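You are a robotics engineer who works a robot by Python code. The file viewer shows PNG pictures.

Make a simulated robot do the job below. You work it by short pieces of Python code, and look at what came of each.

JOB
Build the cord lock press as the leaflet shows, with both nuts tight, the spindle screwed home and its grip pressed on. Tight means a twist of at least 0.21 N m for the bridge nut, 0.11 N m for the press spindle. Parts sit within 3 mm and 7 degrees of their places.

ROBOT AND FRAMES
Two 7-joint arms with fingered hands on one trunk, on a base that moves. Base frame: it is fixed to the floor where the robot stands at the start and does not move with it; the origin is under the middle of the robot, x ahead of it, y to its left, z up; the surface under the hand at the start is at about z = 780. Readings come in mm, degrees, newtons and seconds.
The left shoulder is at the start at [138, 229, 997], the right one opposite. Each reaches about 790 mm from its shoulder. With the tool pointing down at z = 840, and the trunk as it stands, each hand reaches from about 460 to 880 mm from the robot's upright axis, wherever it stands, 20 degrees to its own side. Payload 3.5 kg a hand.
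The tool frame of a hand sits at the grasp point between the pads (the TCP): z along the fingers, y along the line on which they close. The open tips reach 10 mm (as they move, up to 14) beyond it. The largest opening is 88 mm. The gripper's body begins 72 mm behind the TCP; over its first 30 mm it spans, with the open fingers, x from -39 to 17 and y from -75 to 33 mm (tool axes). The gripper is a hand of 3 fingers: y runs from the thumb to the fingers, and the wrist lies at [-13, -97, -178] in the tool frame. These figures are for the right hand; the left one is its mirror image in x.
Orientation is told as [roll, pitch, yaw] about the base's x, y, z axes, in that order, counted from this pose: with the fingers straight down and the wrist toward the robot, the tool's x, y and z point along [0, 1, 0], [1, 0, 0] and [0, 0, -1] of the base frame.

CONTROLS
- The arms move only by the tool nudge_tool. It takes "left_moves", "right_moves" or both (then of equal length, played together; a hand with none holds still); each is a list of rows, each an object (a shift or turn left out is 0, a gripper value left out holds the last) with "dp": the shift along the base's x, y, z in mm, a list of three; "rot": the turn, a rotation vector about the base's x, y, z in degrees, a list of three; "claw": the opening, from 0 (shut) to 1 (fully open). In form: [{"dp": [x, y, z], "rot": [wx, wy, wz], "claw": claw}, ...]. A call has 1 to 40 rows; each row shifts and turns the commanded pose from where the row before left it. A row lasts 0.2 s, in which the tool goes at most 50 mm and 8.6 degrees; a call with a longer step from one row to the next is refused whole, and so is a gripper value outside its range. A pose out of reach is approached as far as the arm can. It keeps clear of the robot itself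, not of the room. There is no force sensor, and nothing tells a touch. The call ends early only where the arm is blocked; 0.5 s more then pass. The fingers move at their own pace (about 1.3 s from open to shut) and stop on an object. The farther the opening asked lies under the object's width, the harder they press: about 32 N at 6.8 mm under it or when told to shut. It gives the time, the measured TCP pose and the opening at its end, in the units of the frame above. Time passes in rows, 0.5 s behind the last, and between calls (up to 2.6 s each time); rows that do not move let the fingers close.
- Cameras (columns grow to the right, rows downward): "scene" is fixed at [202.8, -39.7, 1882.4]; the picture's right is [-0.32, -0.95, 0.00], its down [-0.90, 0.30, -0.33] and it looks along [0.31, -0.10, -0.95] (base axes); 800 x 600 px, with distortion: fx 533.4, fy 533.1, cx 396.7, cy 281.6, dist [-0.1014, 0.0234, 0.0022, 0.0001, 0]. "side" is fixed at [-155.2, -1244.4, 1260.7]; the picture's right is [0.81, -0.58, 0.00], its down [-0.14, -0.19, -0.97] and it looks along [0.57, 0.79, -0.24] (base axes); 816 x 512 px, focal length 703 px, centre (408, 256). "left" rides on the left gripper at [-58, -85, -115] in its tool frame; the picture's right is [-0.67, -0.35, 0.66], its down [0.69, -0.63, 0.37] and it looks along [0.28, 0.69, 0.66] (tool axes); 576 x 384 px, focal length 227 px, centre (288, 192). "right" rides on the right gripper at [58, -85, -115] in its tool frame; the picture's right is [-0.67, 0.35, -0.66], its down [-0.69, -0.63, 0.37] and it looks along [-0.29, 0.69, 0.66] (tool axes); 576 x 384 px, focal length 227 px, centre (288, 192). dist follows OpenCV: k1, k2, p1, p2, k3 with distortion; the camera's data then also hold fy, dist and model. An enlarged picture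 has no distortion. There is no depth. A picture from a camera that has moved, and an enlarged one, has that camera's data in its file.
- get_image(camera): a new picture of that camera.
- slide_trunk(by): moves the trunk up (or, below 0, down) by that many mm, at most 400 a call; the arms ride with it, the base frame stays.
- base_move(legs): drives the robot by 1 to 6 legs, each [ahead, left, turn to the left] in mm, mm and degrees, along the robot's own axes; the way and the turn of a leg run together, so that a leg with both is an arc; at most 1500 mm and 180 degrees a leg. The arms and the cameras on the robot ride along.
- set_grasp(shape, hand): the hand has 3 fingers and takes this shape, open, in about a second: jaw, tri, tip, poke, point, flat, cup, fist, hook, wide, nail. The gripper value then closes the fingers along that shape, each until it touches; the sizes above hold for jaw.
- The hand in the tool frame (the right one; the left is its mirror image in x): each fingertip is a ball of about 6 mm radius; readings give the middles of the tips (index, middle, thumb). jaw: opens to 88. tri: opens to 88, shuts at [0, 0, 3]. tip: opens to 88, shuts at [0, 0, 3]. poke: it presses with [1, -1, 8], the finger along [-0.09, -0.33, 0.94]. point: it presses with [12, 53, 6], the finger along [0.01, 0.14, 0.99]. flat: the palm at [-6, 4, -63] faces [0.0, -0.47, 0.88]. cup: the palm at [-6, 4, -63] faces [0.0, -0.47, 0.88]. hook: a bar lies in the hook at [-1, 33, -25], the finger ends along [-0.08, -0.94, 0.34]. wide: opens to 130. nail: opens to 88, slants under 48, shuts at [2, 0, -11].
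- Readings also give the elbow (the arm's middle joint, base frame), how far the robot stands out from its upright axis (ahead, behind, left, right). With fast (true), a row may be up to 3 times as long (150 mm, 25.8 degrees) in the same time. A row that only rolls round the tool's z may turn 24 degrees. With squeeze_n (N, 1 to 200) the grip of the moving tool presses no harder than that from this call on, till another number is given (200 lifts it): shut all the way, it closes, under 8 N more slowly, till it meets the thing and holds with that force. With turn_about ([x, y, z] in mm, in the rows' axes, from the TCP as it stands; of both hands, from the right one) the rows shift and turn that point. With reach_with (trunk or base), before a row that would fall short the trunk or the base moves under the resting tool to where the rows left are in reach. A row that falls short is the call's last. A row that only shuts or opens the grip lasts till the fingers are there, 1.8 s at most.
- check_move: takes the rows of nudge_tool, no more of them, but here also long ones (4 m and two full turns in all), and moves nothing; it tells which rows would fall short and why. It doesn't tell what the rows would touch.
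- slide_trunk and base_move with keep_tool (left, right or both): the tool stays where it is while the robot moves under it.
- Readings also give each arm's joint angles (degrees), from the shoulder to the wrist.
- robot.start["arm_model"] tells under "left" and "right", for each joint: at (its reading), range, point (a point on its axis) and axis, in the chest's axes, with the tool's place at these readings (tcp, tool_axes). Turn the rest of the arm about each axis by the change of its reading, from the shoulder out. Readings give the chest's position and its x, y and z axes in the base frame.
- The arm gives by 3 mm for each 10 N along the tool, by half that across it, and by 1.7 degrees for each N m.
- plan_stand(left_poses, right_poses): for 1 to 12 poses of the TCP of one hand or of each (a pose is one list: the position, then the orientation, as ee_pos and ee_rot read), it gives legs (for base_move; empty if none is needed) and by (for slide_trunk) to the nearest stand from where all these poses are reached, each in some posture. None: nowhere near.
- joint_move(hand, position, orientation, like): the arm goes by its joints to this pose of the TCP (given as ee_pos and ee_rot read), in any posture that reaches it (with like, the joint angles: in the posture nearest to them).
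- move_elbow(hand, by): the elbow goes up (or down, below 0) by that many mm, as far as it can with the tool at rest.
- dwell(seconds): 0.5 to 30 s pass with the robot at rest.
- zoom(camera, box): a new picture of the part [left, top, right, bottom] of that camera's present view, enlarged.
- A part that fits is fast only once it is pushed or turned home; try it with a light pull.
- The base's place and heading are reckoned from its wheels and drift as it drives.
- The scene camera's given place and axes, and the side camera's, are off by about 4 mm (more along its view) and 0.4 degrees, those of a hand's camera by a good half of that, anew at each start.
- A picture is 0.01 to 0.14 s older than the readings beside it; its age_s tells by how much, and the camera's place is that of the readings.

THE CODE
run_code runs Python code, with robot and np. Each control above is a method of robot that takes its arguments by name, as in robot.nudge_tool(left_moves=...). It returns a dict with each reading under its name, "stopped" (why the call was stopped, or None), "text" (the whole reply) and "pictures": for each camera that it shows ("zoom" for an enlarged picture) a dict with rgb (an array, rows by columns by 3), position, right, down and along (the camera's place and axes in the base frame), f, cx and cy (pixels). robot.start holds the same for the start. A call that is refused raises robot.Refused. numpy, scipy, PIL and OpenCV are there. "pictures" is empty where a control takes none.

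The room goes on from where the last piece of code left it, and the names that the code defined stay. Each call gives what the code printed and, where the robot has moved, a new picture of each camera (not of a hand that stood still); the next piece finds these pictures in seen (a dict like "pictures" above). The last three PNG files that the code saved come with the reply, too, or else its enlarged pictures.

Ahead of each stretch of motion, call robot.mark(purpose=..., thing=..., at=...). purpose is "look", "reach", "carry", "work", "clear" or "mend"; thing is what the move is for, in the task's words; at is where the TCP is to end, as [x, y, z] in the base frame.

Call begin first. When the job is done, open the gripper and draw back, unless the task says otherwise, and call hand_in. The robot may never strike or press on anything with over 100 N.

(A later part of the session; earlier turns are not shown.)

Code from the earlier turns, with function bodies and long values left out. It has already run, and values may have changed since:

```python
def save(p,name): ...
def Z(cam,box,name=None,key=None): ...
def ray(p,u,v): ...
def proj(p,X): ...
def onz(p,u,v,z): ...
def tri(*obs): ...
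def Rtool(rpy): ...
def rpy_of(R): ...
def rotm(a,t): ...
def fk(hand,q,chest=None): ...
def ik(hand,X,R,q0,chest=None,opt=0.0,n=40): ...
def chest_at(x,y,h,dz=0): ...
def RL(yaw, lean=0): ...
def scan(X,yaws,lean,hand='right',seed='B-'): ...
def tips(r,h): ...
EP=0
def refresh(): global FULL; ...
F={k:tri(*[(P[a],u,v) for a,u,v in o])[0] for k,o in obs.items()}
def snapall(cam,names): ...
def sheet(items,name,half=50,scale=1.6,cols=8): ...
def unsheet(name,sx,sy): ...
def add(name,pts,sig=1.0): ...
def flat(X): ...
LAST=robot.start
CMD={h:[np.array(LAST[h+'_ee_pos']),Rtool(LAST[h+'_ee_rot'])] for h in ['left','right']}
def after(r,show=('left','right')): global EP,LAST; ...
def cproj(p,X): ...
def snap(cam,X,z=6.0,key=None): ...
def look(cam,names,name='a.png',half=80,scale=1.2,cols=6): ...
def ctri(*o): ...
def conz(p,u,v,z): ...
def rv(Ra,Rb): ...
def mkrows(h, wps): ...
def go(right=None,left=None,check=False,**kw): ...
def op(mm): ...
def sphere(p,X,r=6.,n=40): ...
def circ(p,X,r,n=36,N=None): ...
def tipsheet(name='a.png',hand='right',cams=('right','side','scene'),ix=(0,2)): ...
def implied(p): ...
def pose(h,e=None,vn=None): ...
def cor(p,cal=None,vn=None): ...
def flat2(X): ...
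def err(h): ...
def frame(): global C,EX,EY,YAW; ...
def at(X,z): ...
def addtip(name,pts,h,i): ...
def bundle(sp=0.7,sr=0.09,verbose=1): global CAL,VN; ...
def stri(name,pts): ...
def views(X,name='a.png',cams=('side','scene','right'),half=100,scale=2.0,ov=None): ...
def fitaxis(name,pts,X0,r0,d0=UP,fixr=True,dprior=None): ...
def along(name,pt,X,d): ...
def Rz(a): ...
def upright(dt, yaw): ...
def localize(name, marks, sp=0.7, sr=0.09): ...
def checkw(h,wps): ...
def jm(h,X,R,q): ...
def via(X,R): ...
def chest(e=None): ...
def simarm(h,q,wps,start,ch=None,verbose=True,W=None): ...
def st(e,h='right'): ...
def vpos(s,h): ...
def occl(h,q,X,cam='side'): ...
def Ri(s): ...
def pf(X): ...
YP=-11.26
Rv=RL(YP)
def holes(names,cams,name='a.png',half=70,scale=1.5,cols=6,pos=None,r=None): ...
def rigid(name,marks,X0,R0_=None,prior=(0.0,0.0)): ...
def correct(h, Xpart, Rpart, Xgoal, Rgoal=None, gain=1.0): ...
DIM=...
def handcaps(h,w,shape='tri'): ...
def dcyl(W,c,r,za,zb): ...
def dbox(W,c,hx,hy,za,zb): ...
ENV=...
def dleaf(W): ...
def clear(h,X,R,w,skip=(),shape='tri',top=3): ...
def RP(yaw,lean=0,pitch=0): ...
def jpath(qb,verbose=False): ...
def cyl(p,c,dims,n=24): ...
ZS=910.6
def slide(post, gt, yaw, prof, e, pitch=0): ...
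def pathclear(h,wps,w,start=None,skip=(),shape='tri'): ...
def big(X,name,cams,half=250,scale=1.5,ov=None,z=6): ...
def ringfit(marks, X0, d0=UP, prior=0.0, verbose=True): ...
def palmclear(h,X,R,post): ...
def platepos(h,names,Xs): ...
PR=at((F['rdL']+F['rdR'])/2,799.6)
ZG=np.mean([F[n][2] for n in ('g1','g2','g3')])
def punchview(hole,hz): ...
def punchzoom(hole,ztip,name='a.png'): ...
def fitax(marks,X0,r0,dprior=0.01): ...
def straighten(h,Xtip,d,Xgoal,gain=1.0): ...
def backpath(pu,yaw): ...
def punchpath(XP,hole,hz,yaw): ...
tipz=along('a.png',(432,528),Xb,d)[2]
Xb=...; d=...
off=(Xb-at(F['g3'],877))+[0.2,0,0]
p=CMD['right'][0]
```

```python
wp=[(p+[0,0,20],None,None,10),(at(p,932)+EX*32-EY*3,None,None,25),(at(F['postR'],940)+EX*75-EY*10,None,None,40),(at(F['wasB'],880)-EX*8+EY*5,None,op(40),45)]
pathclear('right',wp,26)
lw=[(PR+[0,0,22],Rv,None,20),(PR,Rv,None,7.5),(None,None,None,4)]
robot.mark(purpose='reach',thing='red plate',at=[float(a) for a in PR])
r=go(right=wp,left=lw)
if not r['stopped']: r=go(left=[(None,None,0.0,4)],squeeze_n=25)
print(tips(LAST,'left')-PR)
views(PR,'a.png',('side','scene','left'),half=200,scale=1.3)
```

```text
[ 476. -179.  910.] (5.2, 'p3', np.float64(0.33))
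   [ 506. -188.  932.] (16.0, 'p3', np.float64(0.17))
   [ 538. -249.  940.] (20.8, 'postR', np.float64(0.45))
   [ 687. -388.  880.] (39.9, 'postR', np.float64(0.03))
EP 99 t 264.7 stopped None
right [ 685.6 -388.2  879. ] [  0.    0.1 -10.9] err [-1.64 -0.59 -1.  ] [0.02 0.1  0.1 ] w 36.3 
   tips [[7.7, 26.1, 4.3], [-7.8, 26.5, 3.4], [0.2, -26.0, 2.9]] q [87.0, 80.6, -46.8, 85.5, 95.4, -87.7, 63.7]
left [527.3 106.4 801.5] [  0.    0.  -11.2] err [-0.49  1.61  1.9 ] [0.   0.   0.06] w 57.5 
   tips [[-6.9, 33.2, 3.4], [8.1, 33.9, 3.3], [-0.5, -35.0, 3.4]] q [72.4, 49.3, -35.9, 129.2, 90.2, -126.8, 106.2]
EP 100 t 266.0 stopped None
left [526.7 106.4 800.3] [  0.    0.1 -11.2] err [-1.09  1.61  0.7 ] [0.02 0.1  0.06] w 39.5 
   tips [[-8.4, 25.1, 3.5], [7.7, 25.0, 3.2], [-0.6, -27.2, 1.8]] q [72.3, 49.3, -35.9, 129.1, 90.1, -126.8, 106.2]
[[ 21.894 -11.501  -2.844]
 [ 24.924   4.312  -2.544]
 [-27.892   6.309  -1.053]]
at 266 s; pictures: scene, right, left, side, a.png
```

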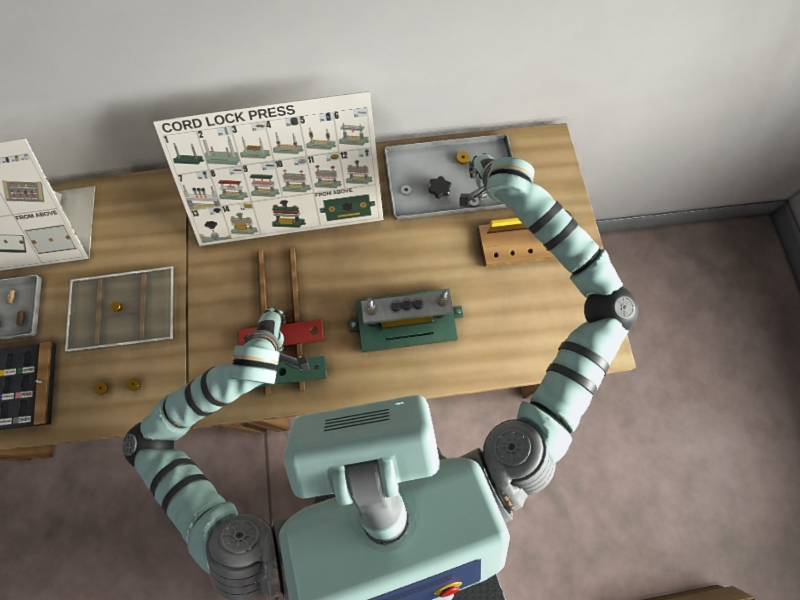

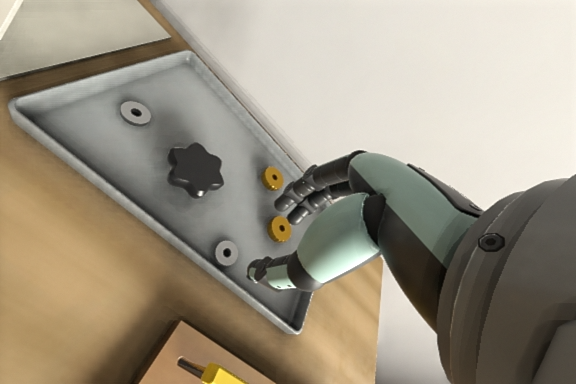

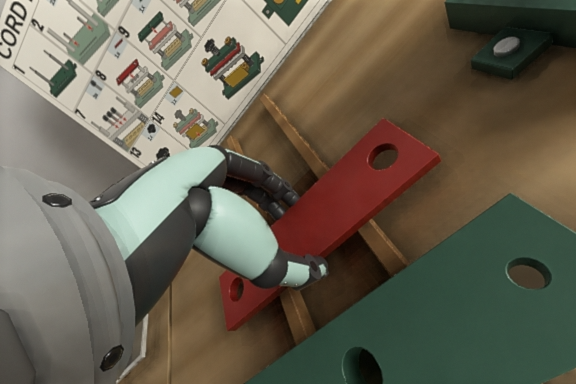

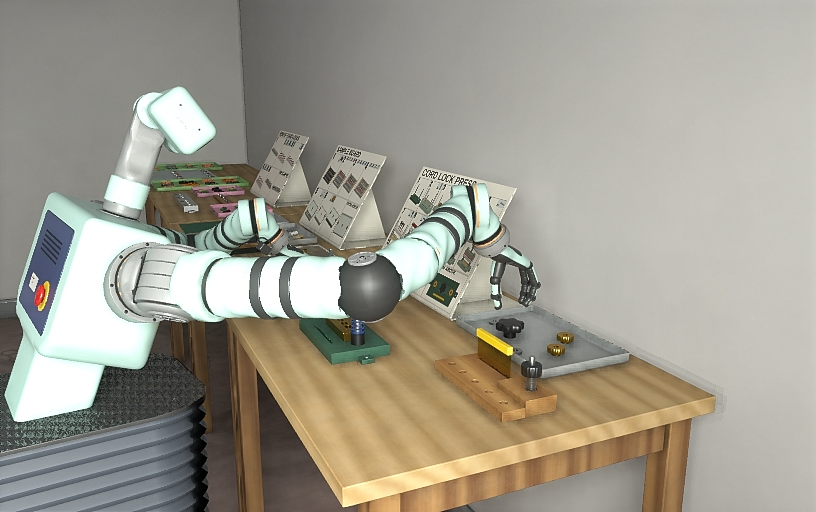

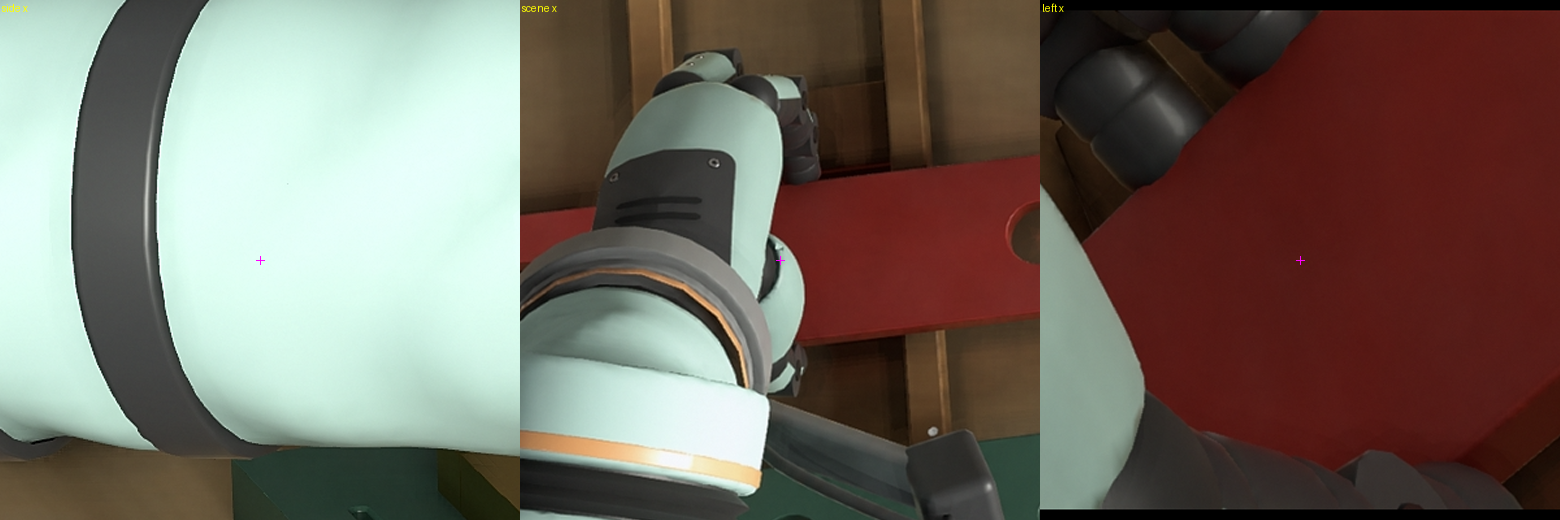

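```python
HG=at(C,957.5)+[0,0.7,0];Rv2=Rz(0.5)@Rv
lw=[(PR+[0,0,10],None,None,5),(PR+[0,0,55],None,None,22),(np.array([520,30,950.]),None,None,40),(HG+[8,30,14],Rv2,None,42),(HG+[1,5,8],None,None,16),(HG,None,None,6),(None,None,None,4)]
robot.mark(purpose='carry',thing='red plate',at=[float(a) for a in at(C,896)])
r=go(left=lw)
def plateview(zt,rr,mid=None):
    HP={'L':at(F['postL'],zt),'R':at(F['postR'],zt),'postL':F['postL'],'postR':F['postR']}
    holes(['L','R','postL','postR'],['left','scene'],'b.png',half=130,scale=1.5,cols=4,pos=HP,r={'L':rr,'R':rr,'postL':3,'postR':3})
plateview(957.5+1,8.6)
```

```text
EP 101 t 270.5 stopped None
left [ 480.5 -154.6  958. ] [ -0.3  -0.1 -10.9] err [0.31 0.34 0.5 ] [-0.31 -0.04 -0.14] w 33.3 
   tips [[-7.0, 24.8, 2.9], [8.3, 24.3, 3.1], [-0.1, -26.0, 2.6]] q [124.7, 16.3, -56.2, 91.8, 113.5, -134.8, 134.1]
at 271 s; pictures: scene, left, side, b.png
```

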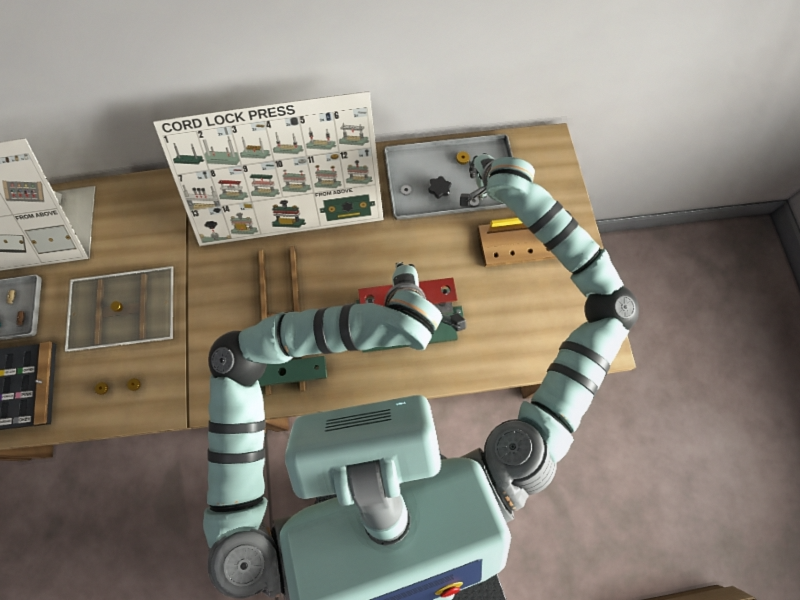

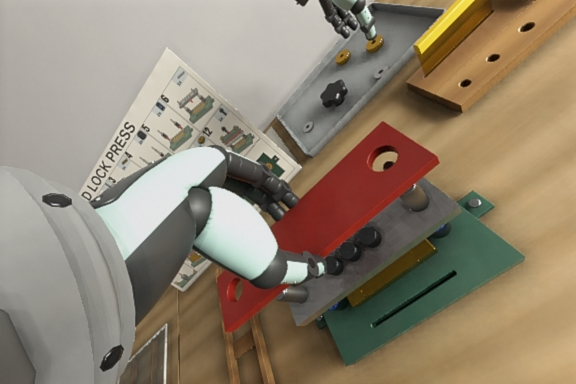

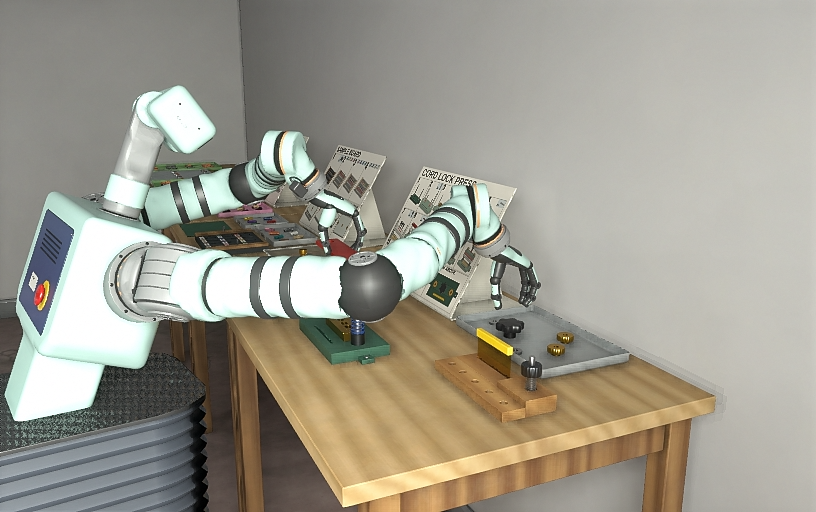

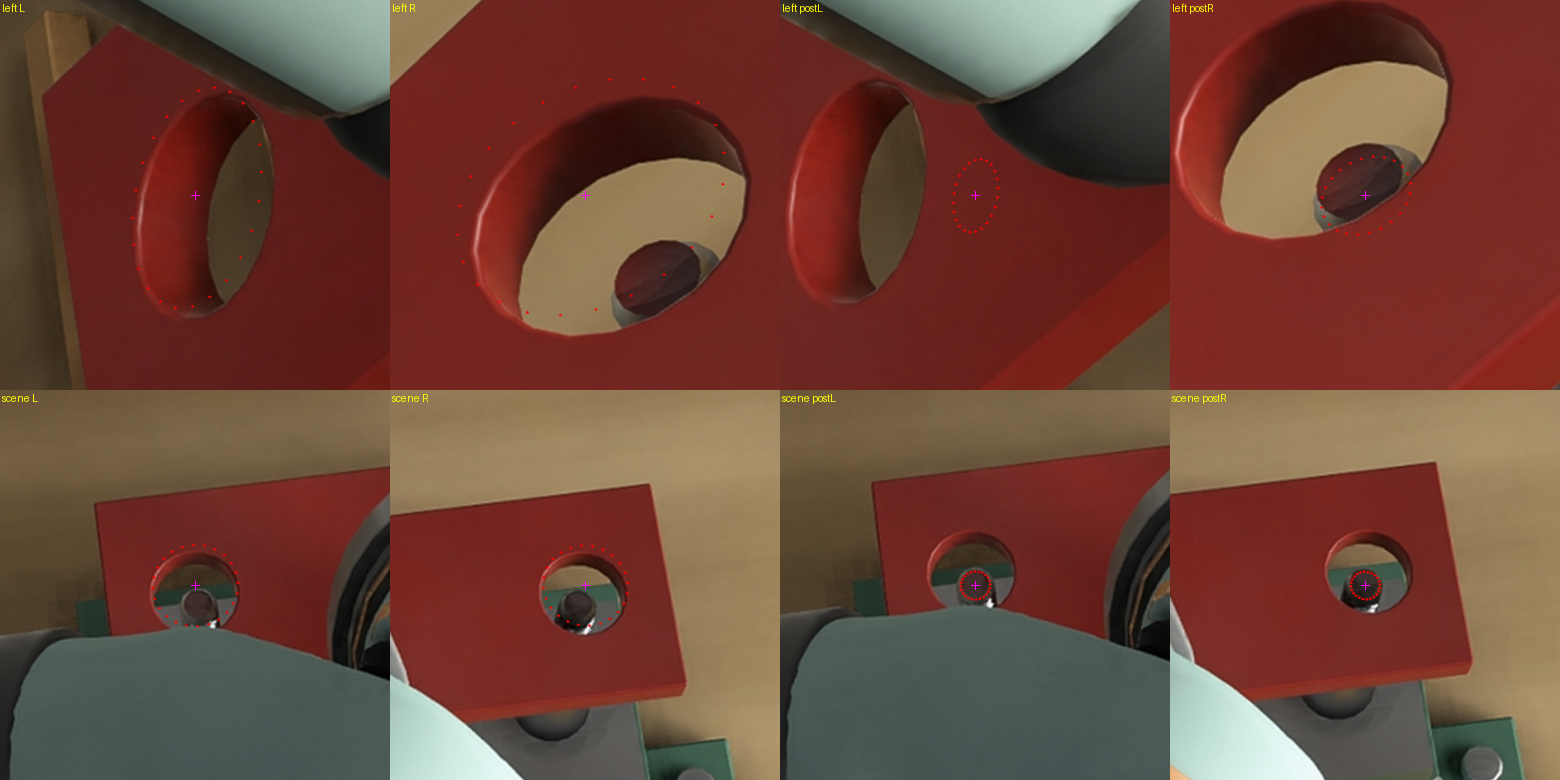

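```python
localize('b.png',[(1359,181,'postR')])
XG,RG=rigid('b.png',[(205,207,(0,70,0)),(612,217,(0,-70,0)),(194,594,(0,70,0)),(583,593,(0,-70,0))],at(C,958),prior=(0,0.3))
dzR=XG[2]-CMD['left'][0][2];print(dzR)
Pn,Rn=correct('left',XG,RG,at(C,XG[2]),gain=0.8);print(Pn-CMD['left'][0])
zc=ZS+3.5+8-dzR
r=go(left=[(at(Pn,Pn[2]-2),Rn,None,2.5),(at(Pn,zc+4),None,None,8),(at(Pn,zc),None,None,4),(None,None,None,4)])
plateview(zc+dzR,8.9)
```

```text
loc ('left', 101) [-0.66  0.51 -0.55  0.01  0.   -0.02] [0.1 0.2]
part [ -1.2   0.2 955.9] -1.168844258673199 0.17691821018981232 rot(x,y,z in press axes) [ 1.13 -0.    0.39] res [ 0.01 -0.21 -0.41  0.01  0.31  0.15 -0.05  0.29]
-1.599323275907409
[ 1.118 -0.383 -0.008]
EP 102 t 272.0 stopped None
left [ 480.7 -153.5  925.7] [ -1.1   0.2 -11.1] err [-0.61  1.82  2.  ] [-0.15  0.23 -0.03] w 33.3 
   tips [[-7.0, 24.8, 2.9], [8.3, 24.3, 3.1], [-0.1, -26.0, 2.6]] q [120.3, 16.1, -57.8, 94.9, 108.6, -132.2, 134.3]
at 272 s; pictures: scene, left, side, b.png
```

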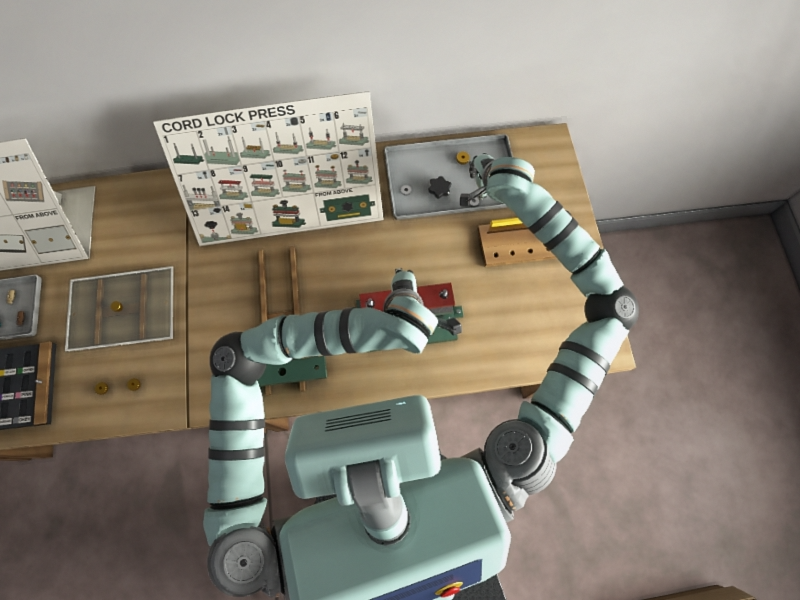

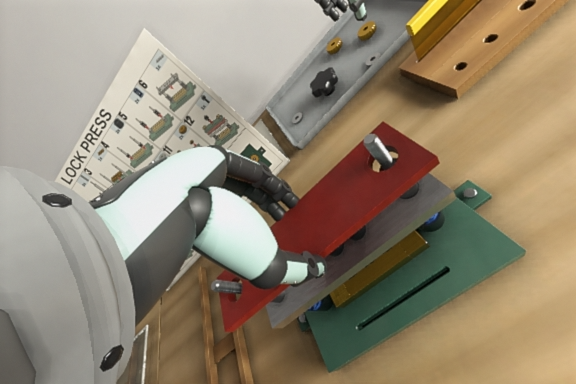

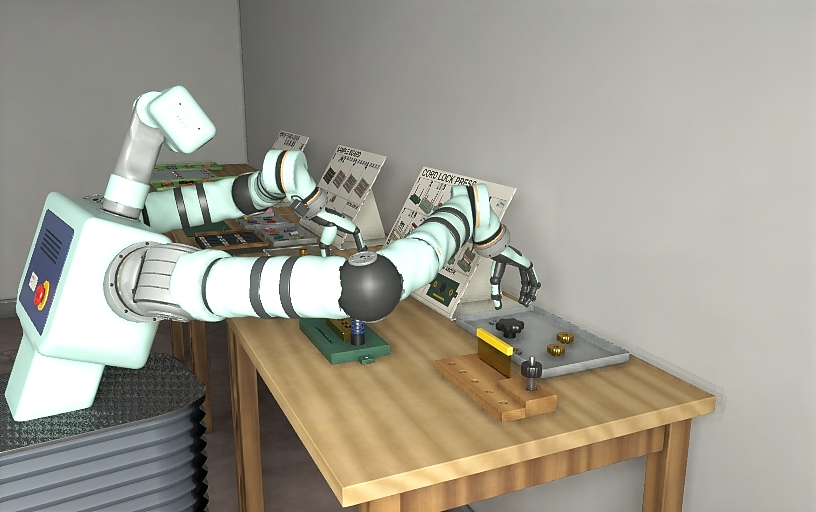

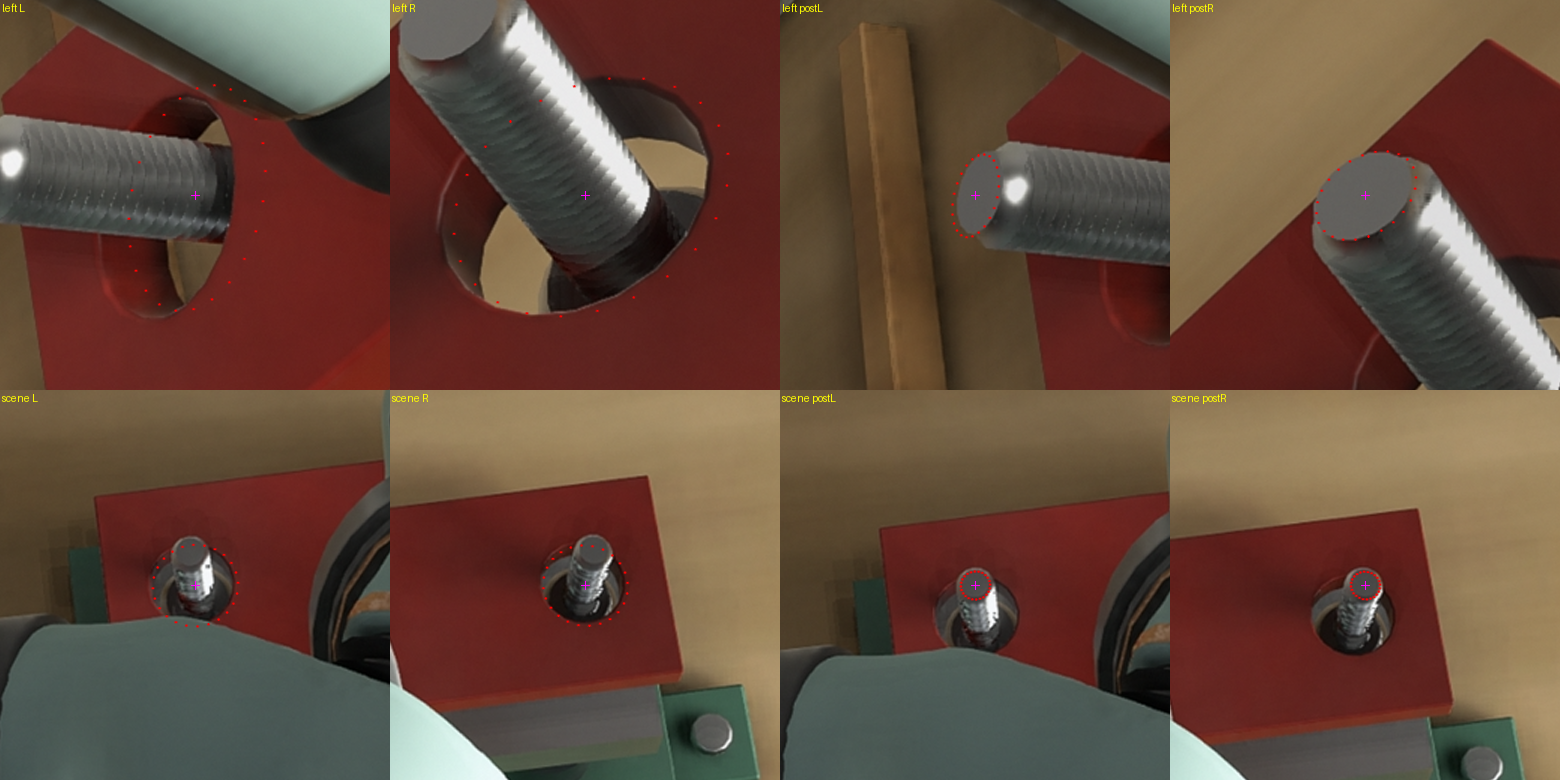

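```python
localize('b.png',[(979,194,'postL'),(1363,196,'postR')])
XG,RG=rigid('b.png',[(167,208,(0,70,0)),(574,197,(0,-70,0)),(191,584,(0,70,0)),(582,582,(0,-70,0))],at(C,922),prior=(0,0.3))
dzR=XG[2]-CMD['left'][0][2];print(dzR)
Pn,Rn=correct('left',XG,RG,at(C,XG[2]),gain=0.7);print(Pn-CMD['left'][0])
```

```text
loc ('left', 102) [-0.23 -0.    0.33  0.04 -0.01 -0.03] [-0.3 -0.2  0.2  0.1]
part [ -0.3   0.7 923.9] -0.2958052066650639 0.6584710362939857 rot(x,y,z in press axes) [1.03 0.   0.48] res [-0.02 -0.31 -0.32 -0.03  0.19  0.26 -0.05  0.26]
0.1912816753969082
[ 0.159 -0.713  0.002]
at 272 s; pictures: none, as the robot has not moved
```

```python
Pn,Rn=correct('left',XG,RG,at(C,XG[2]),gain=0.5)
r=go(left=[(at(Pn,Pn[2]-1),Rn,None,2),(at(Pn,913),None,None,2.5),(at(Pn,901),None,None,4),(at(Pn,896.5),None,None,2.3),(None,None,None,4)])
HP={'L':at(F['postL'],896.4),'R':at(F['postR'],896.4)}
holes(['L','R'],['left','scene'],'b.png',half=130,scale=1.5,cols=4,pos=HP,r=8.9)
```

```text
EP 103 t 274.3 stopped None
left [ 481.5 -154.   898. ] [ -1.5  -0.1 -11.4] err [0.03 2.03 1.5 ] [-0.1  -0.09 -0.09] w 33.3 
   tips [[-7.0, 24.8, 2.9], [8.3, 24.3, 3.1], [-0.1, -26.0, 2.6]] q [115.7, 15.1, -58.4, 97.1, 103.5, -131.5, 134.2]
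at 274 s; pictures: scene, left, side, b.png
```

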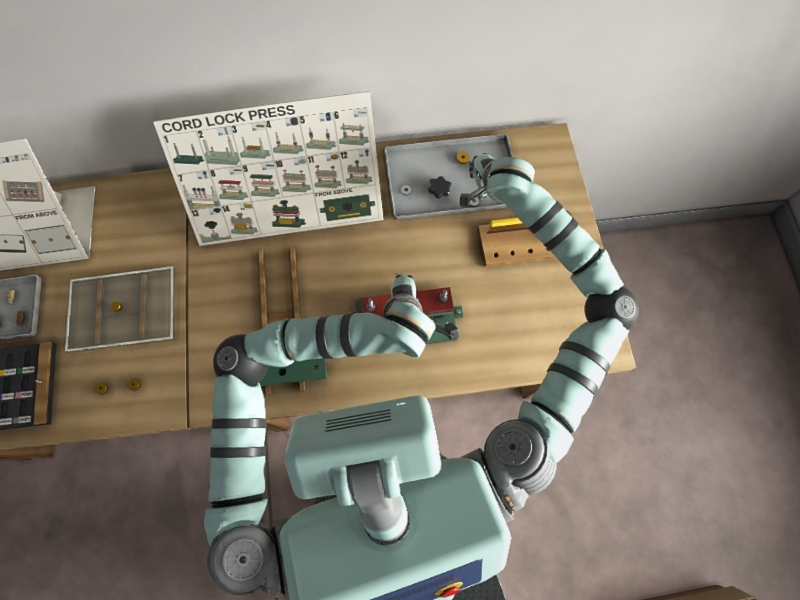

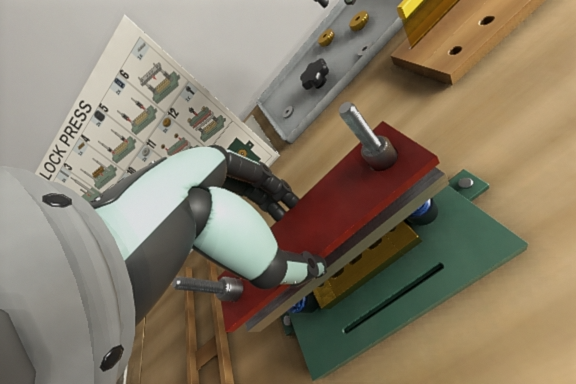

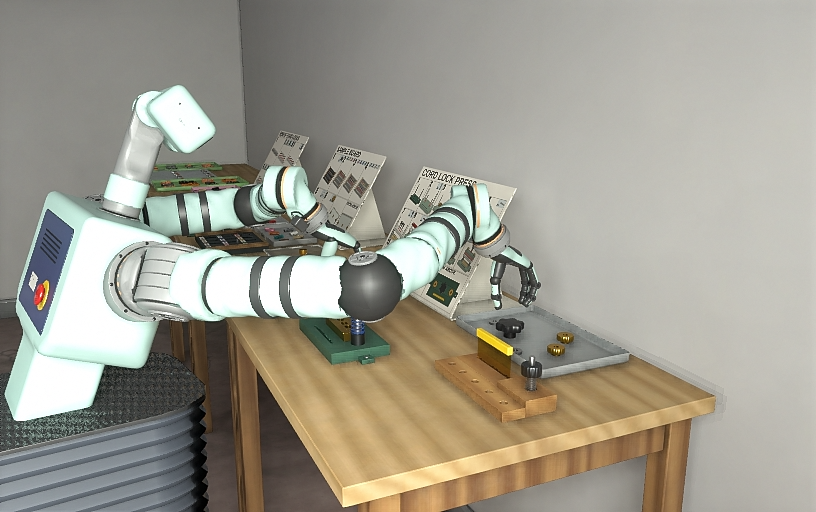

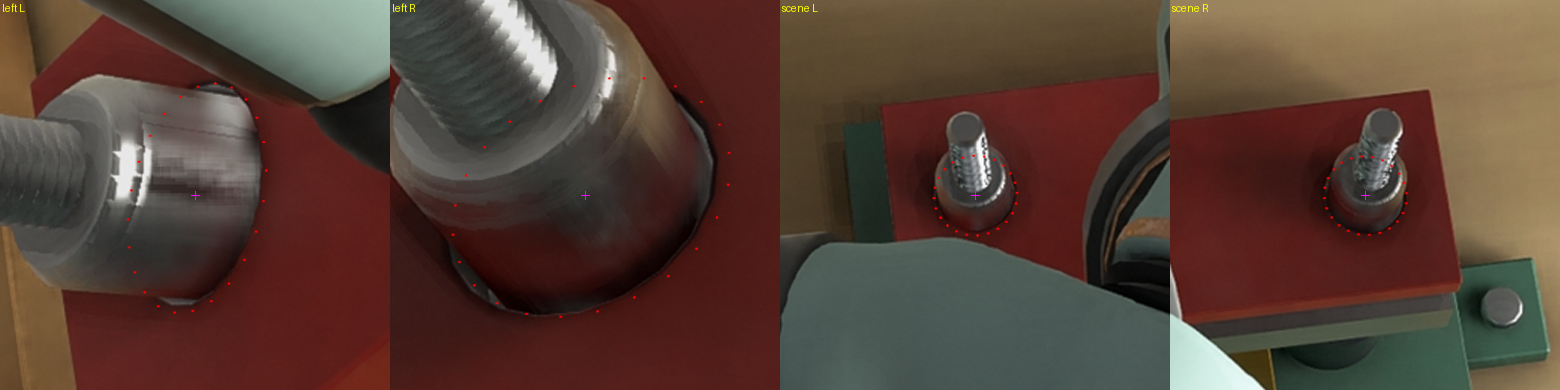

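```python
ENV['red']=lambda W:dbox(W,C,22,88,888.3,896.4)
PB=at((F['gnL']+F['gnR'])/2,803.8);print(PB,F['gnL'],F['gnR'],F['gnM'])
pl=CMD['left'][0]
for pitch,lean in ((0,0),(6,0),(10,0),(14,0)):
    Rg=RP(YP,lean,pitch)
    lw=[(pl+[0,0,22],Rv,None,11),(at(pl,945)+EY*25,None,None,25),(at(pl,950)+EY*115-EX*15,None,None,45),(at(PB,860),Rg,op(58),42),(PB,Rg,None,8)]
    print(pitch,lean);o=simarm('left',LAST['left_joint angles'],lw,st(EP,'left'))
    rows,_=mkrows('left',lw);print(robot.check_move(left_moves=rows)['text'][:300].split('left fing')[0])
```

```text
[449.458 120.435 803.8  ] [463.196 189.051 808.626] [435.72   51.819 808.446] [449.38  120.471 808.433]
0 0
[ 481. -156.  918.] [ 119.   15.  -58.   94.  108. -133.  134.] e0 m31 [ 438.  147. 1022.] 1022
[ 486. -132.  945.] [ 121.   20.  -56.   97.  113. -135.  134.] e0 m29 [ 441.  170. 1040.] 1031
[489. -40. 950.] [ 117.   36.  -54.  113.  120. -135.  134.] e0 m29 [ 446.  259. 1041.] 1041
[449. 120. 860.] [  87.   63.  -40.  144.  112. -129.  127.] e5 m0 [382. 425. 956.] 956
[449. 120. 804.] [  75.   59.  -41.  144.   98. -129.  124.] e14 m0 [370. 425. 897.] 897
left hand would fall short: row 15, 18 (row 15: joint 4, 6 at its end (1 is at the shoulder); short by 8.0 mm and 0.0 degrees; another posture of the arm reaches the last pose; with reach_with the robot looks for a place from which the rows are in reach)

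6 0
[ 481. -156.  918.] [ 119.   15.  -58.   94.  108. -133.  134.] e0 m31 [ 438.  147. 1022.] 1022
[ 486. -132.  945.] [ 121.   20.  -56.   97.  113. -135.  134.] e0 m29 [ 441.  170. 1040.] 1031
[489. -40. 950.] [ 117.   36.  -54.  113.  120. -135.  134.] e0 m29 [ 446.  259. 1041.] 1041
[449. 120. 860.] [  89.   63.  -40.  140.  119. -129.  125.] e0 m4 [386. 421. 961.] 961
[449. 120. 804.] [  77.   59.  -42.  142.  106. -129.  123.] e0 m2 [376. 422. 907.] 907
every row is in reach

10 0
[ 481. -156.  918.] [ 119.   15.  -58.   94.  108. -133.  134.] e0 m31 [ 438.  147. 1022.] 1022
[ 486. -132.  945.] [ 121.   20.  -56.   97.  113. -135.  134.] e0 m29 [ 441.  170. 1040.] 1031
[489. -40. 950.] [ 117.   36.  -54.  113.  120. -135.  134.] e0 m29 [ 446.  259. 1041.] 1041
[449. 120. 860.] [  90.   62.  -41.  138.  123. -129.  124.] e0 m6 [388. 418. 965.] 965
[449. 120. 804.] [  79.   59.  -42.  140.  110. -129.  122.] e0 m4 [379. 419. 912.] 912
every row is in reach

14 0
[ 481. -156.  918.] [ 119.   15.  -58.   94.  108. -133.  134.] e0 m31 [ 438.  147. 1022.] 1022
[ 486. -132.  945.] [ 121.   20.  -56.   97.  113. -135.  134.] e0 m29 [ 441.  170. 1040.] 1031
[489. -40. 950.] [ 117.   36.  -54.  113.  120. -135.  134.] e0 m29 [ 446.  259. 1041.] 1041
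[449. 120. 860.] [  91.   62.  -42.  135.  126. -130.  123.] e0 m9 [391. 415. 968.] 968
[449. 120. 804.] [  80.   59.  -43.  137.  114. -129.  121.] e0 m7 [383. 416. 916.] 916
every row is in reach
at 274 s; pictures: scene, side
```

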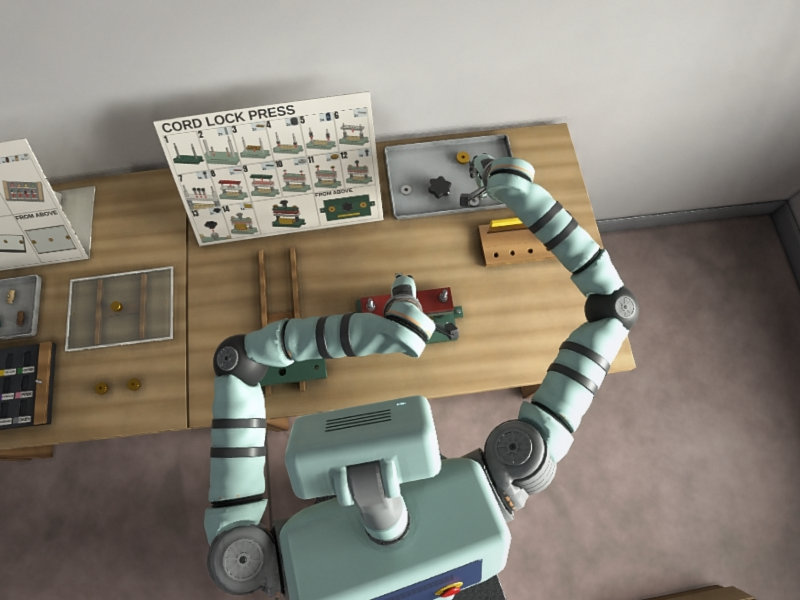

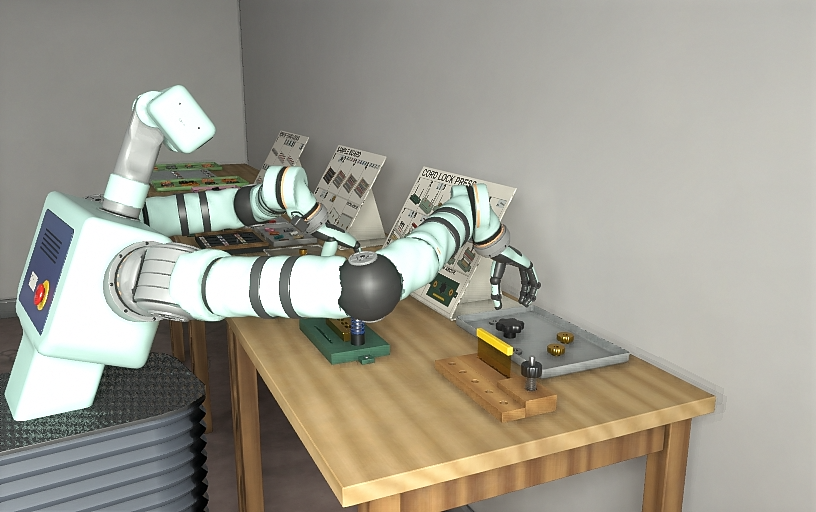

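```python
for pitch,lean in ((0,12),(0,16),(2,12),(2,15),(0,20)):
    Rg=RP(YP,lean,pitch);G=at(PB,800.8)-Rg@[0,0,3]
    lw=[(pl+[0,0,22],Rv,None,11),(at(pl,945)+EY*25,None,None,25),(at(pl,950)+EY*115-EX*15,RP(YP,lean/2,pitch),None,45),(at(G,860),Rg,op(58),42),(G,Rg,None,8)]
    o=simarm('left',LAST['left_joint angles'],lw+[(at(G,860),Rg),(at(C,970),Rg),(at(C,922),Rg)],st(EP,'left'),verbose=False)
    print(pitch,lean,[a[0].round() for a in (o[4],o[6],o[7])],o[4][1].round())
    rows,_=mkrows('left',lw);print(robot.check_move(left_moves=rows)['text'][:200].split('left fing')[0])
```

```text
0 12 [array([  92.,   58.,  -60.,  144.,  106., -138.,  136.]), array([ 132.,   12.,  -61.,   82.,  122., -143.,  132.]), array([ 126.,   11.,  -63.,   86.,  117., -141.,  134.])] [404. 395. 952.]
every row is in reach

0 16 [array([  97.,   56.,  -66.,  144.,  109., -141.,  140.]), array([ 134.,   10.,  -63.,   79.,  125., -145.,  131.]), array([ 129.,    9.,  -65.,   84.,  119., -143.,  134.])] [413. 382. 970.]
every row is in reach

2 12 [array([  92.,   57.,  -59.,  144.,  108., -138.,  135.]), array([ 132.,   12.,  -61.,   80.,  124., -142.,  131.]), array([ 126.,   11.,  -63.,   85.,  118., -141.,  133.])] [404. 394. 952.]
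every row is in reach

2 15 [array([  96.,   57.,  -63.,  143.,  110., -140.,  137.]), array([ 134.,   10.,  -62.,   78.,  125., -144.,  130.]), array([ 128.,   10.,  -64.,   83.,  120., -142.,  132.])] [411. 385. 965.]
every row is in reach

0 20 [array([ 103.,   55.,  -72.,  143.,  111., -143.,  144.]), array([ 136.,    9.,  -65.,   77.,  127., -147.,  131.]), array([ 131.,    8.,  -67.,   81.,  122., -145.,  133.])] [420. 367. 988.]
every row is in reach
at 274 s; pictures: scene, side
```

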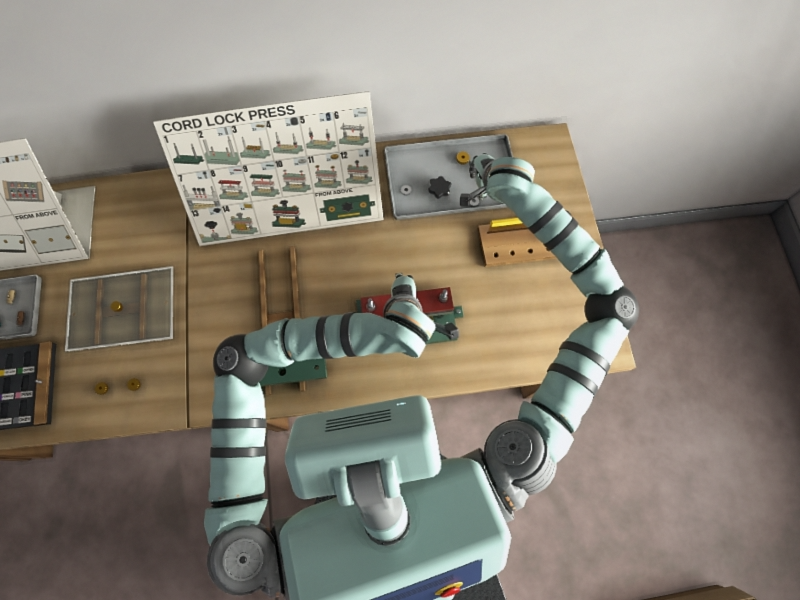

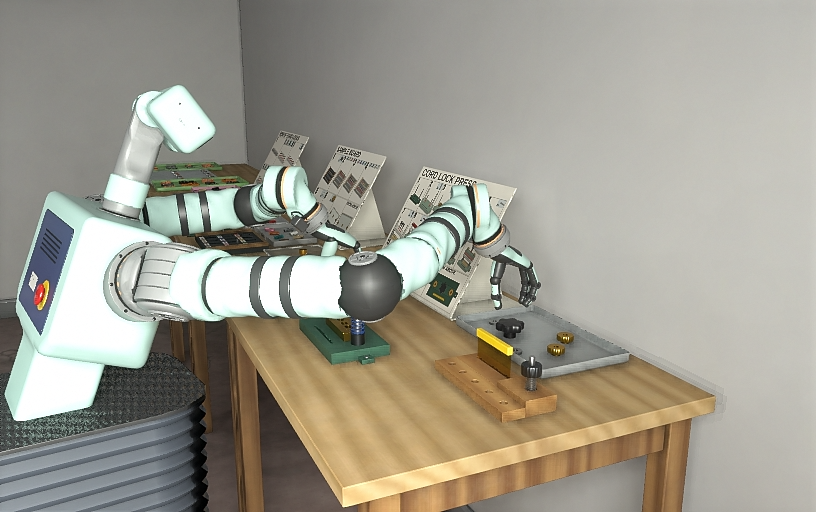

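```python
Rg=RP(YP,10,3);G=at(PB,800.3)-Rg@[0,0,3]
lw=[(pl+[0,0,22],Rv,None,11),(at(pl,945)+EY*25,None,None,25),(at(pl,950)+EY*115-EX*15,RP(YP,5,3),None,45),(at(G,865),Rg,op(60),42),(G+[0,0,20],None,None,22),(G,Rg,None,7),(None,None,None,4)]
pathclear('left',lw,58)
rows,_=mkrows('left',lw);ok='every row is in reach' in robot.check_move(left_moves=rows)['text'];print(ok)
if ok:
    robot.mark(purpose='clear',thing='red plate',at=[float(a) for a in lw[1][0]])
    r=go(left=[(None,None,op(58),4)])
    robot.mark(purpose='reach',thing='green bridge',at=[float(a) for a in G])
    r=go(left=lw)
    print(tips(LAST,'left')-PB)
    views(PB,'a.png',('side','scene','left'),half=200,scale=1.3)
```

```text
[ 481. -156.  918.] (5.5, 'red', np.float64(0.33))
   [ 486. -132.  945.] (19.3, 'red', np.float64(0.17))
   [489. -40. 950.] (17.0, 'postL', np.float64(0.6))
   [450. 120. 865.] (37.1, 'postL', np.float64(0.03))
   [450. 120. 823.] (29.9, 'table', np.float64(1.0))
   [450. 120. 803.] (9.9, 'table', np.float64(1.0))
   [450. 120. 803.] (9.9, 'table', np.float64(1.0))
True
EP 104 t 275.5 stopped None
left [ 481.  -154.5  898.1] [ -1.5  -0.1 -11.4] err [-0.47  1.53  1.6 ] [-0.1  -0.09 -0.09] w 60.3 
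   tips [[-6.6, 34.9, 3.6], [6.9, 34.6, 2.5], [0.6, -36.4, 3.3]] q [115.7, 15.0, -58.4, 97.0, 103.4, -131.4, 134.1]
EP 105 t 280.0 stopped None
left [449.9 121.2 805.1] [  9.8   3.  -11.2] err [0.39 1.31 1.85] [-0.2   0.04  0.07] w 61.4 
   tips [[-7.5, 36.0, 4.0], [6.8, 35.7, 2.2], [0.9, -35.9, 2.6]] q [88.6, 57.9, -55.6, 143.1, 106.8, -136.1, 131.6]
[[ 34.137 -12.747  -5.795]
 [ 36.737   0.791  -1.577]
 [-34.591   9.057   0.773]]
at 280 s; pictures: scene, left, side, a.png
```

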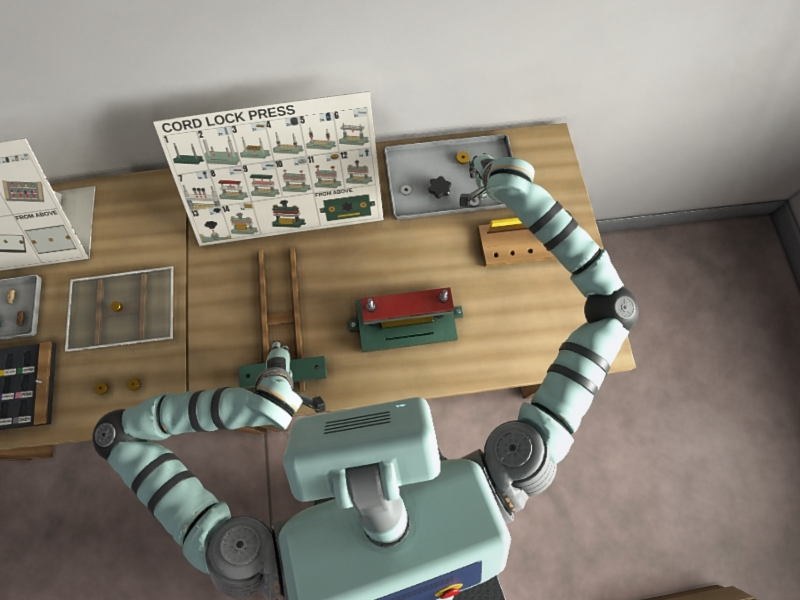

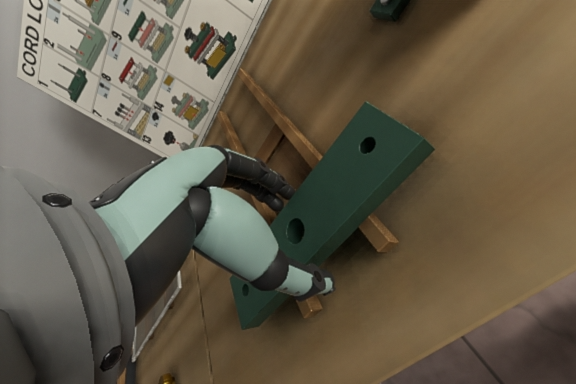

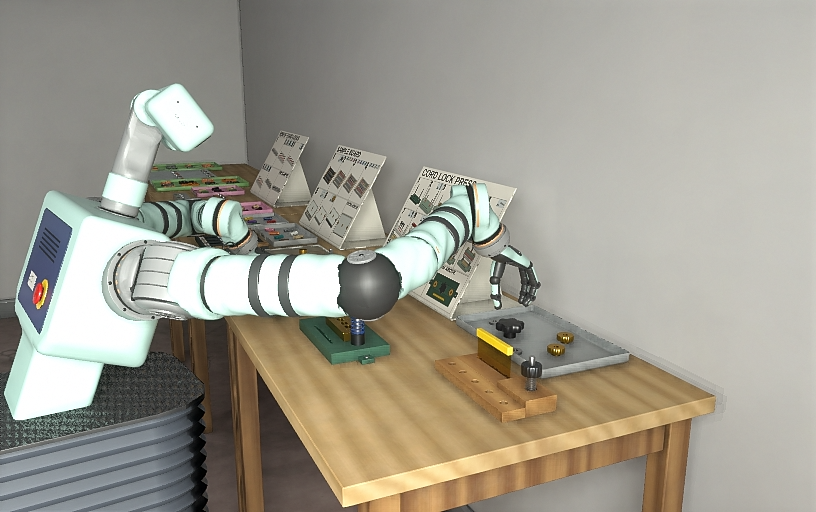

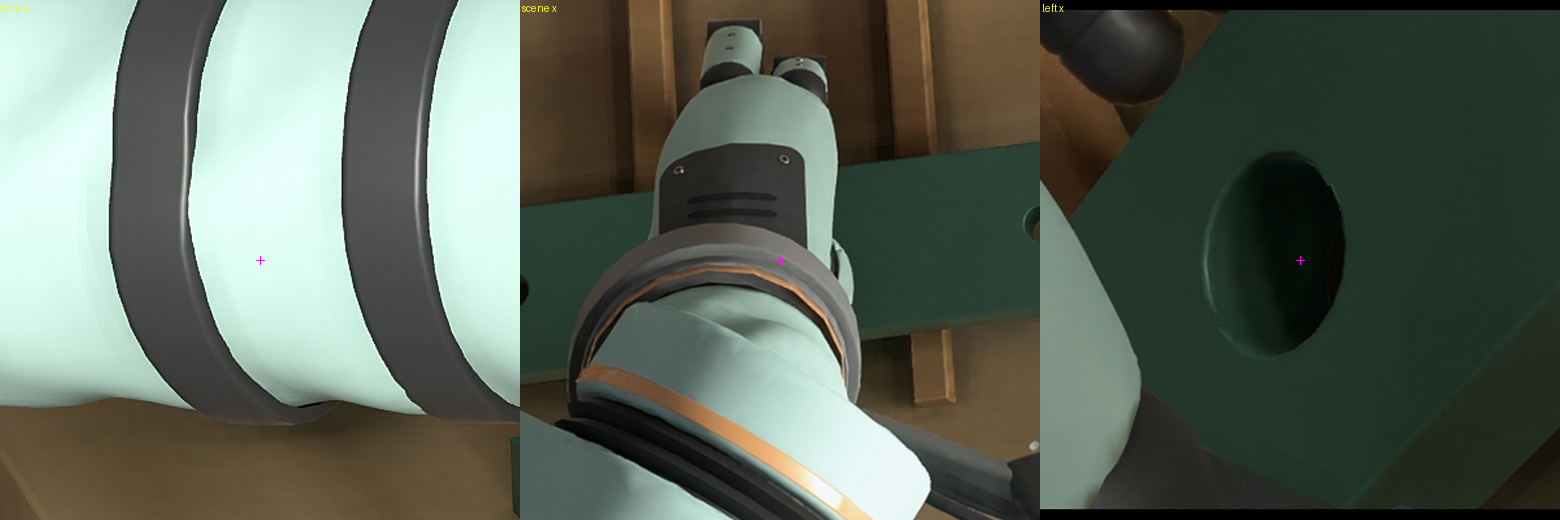

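```python
r=go(left=[(None,None,0.0,4)],squeeze_n=25)
HG=G+(at(C,944.6+3.5+15.8)-at(PB,808.5))+[0.3,0.5,0]
lw=[(G+[0,0,10],None,None,5),(G+[4,-4,55],None,None,22),(np.array([468,35,950.]),None,None,40),(HG+[0,30,14],None,None,42),(HG+[0,5,8],None,None,16),(HG,None,None,6),(None,None,None,4)]
robot.mark(purpose='carry',thing='green bridge',at=[float(a) for a in at(C,922)])
rows,_=mkrows('left',lw);t=robot.check_move(left_moves=rows)['text'];print(t[:200])
if 'every row is in reach' in t:
    r=go(left=lw)
    plateview(963.9,5)
```

```text
EP 106 t 281.9 stopped None
left [450.  121.1 804.7] [  9.9   3.  -11.3] err [0.49 1.21 1.45] [-0.1   0.02 -0.03] w 34.0 
   tips [[-6.9, 24.7, 2.5], [8.2, 25.1, 2.8], [-0.4, -26.7, 2.2]] q [88.5, 57.9, -55.6, 143.2, 106.6, -136.1, 131.5]
every row is in reach
left fingertips at the last pose, as now bent (base frame): [[503.0, -166.0, 955.0], [506.0, -151.0, 957.0], [455.0, -149.0, 959.0]]
EP 107 t 286.5 stopped None
left [ 480.  -155.2  959.1] [  9.9   3.  -11.3] err [-0.54  0.48  0.45] [-0.1   0.02 -0.03] w 32.0 
   tips [[-6.9, 24.1, 3.1], [7.7, 24.1, 4.4], [0.3, -26.4, 3.9]] q [133.0, 14.2, -64.0, 82.9, 121.8, -134.3, 128.0]
at 286 s; pictures: scene, left, side, b.png
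```

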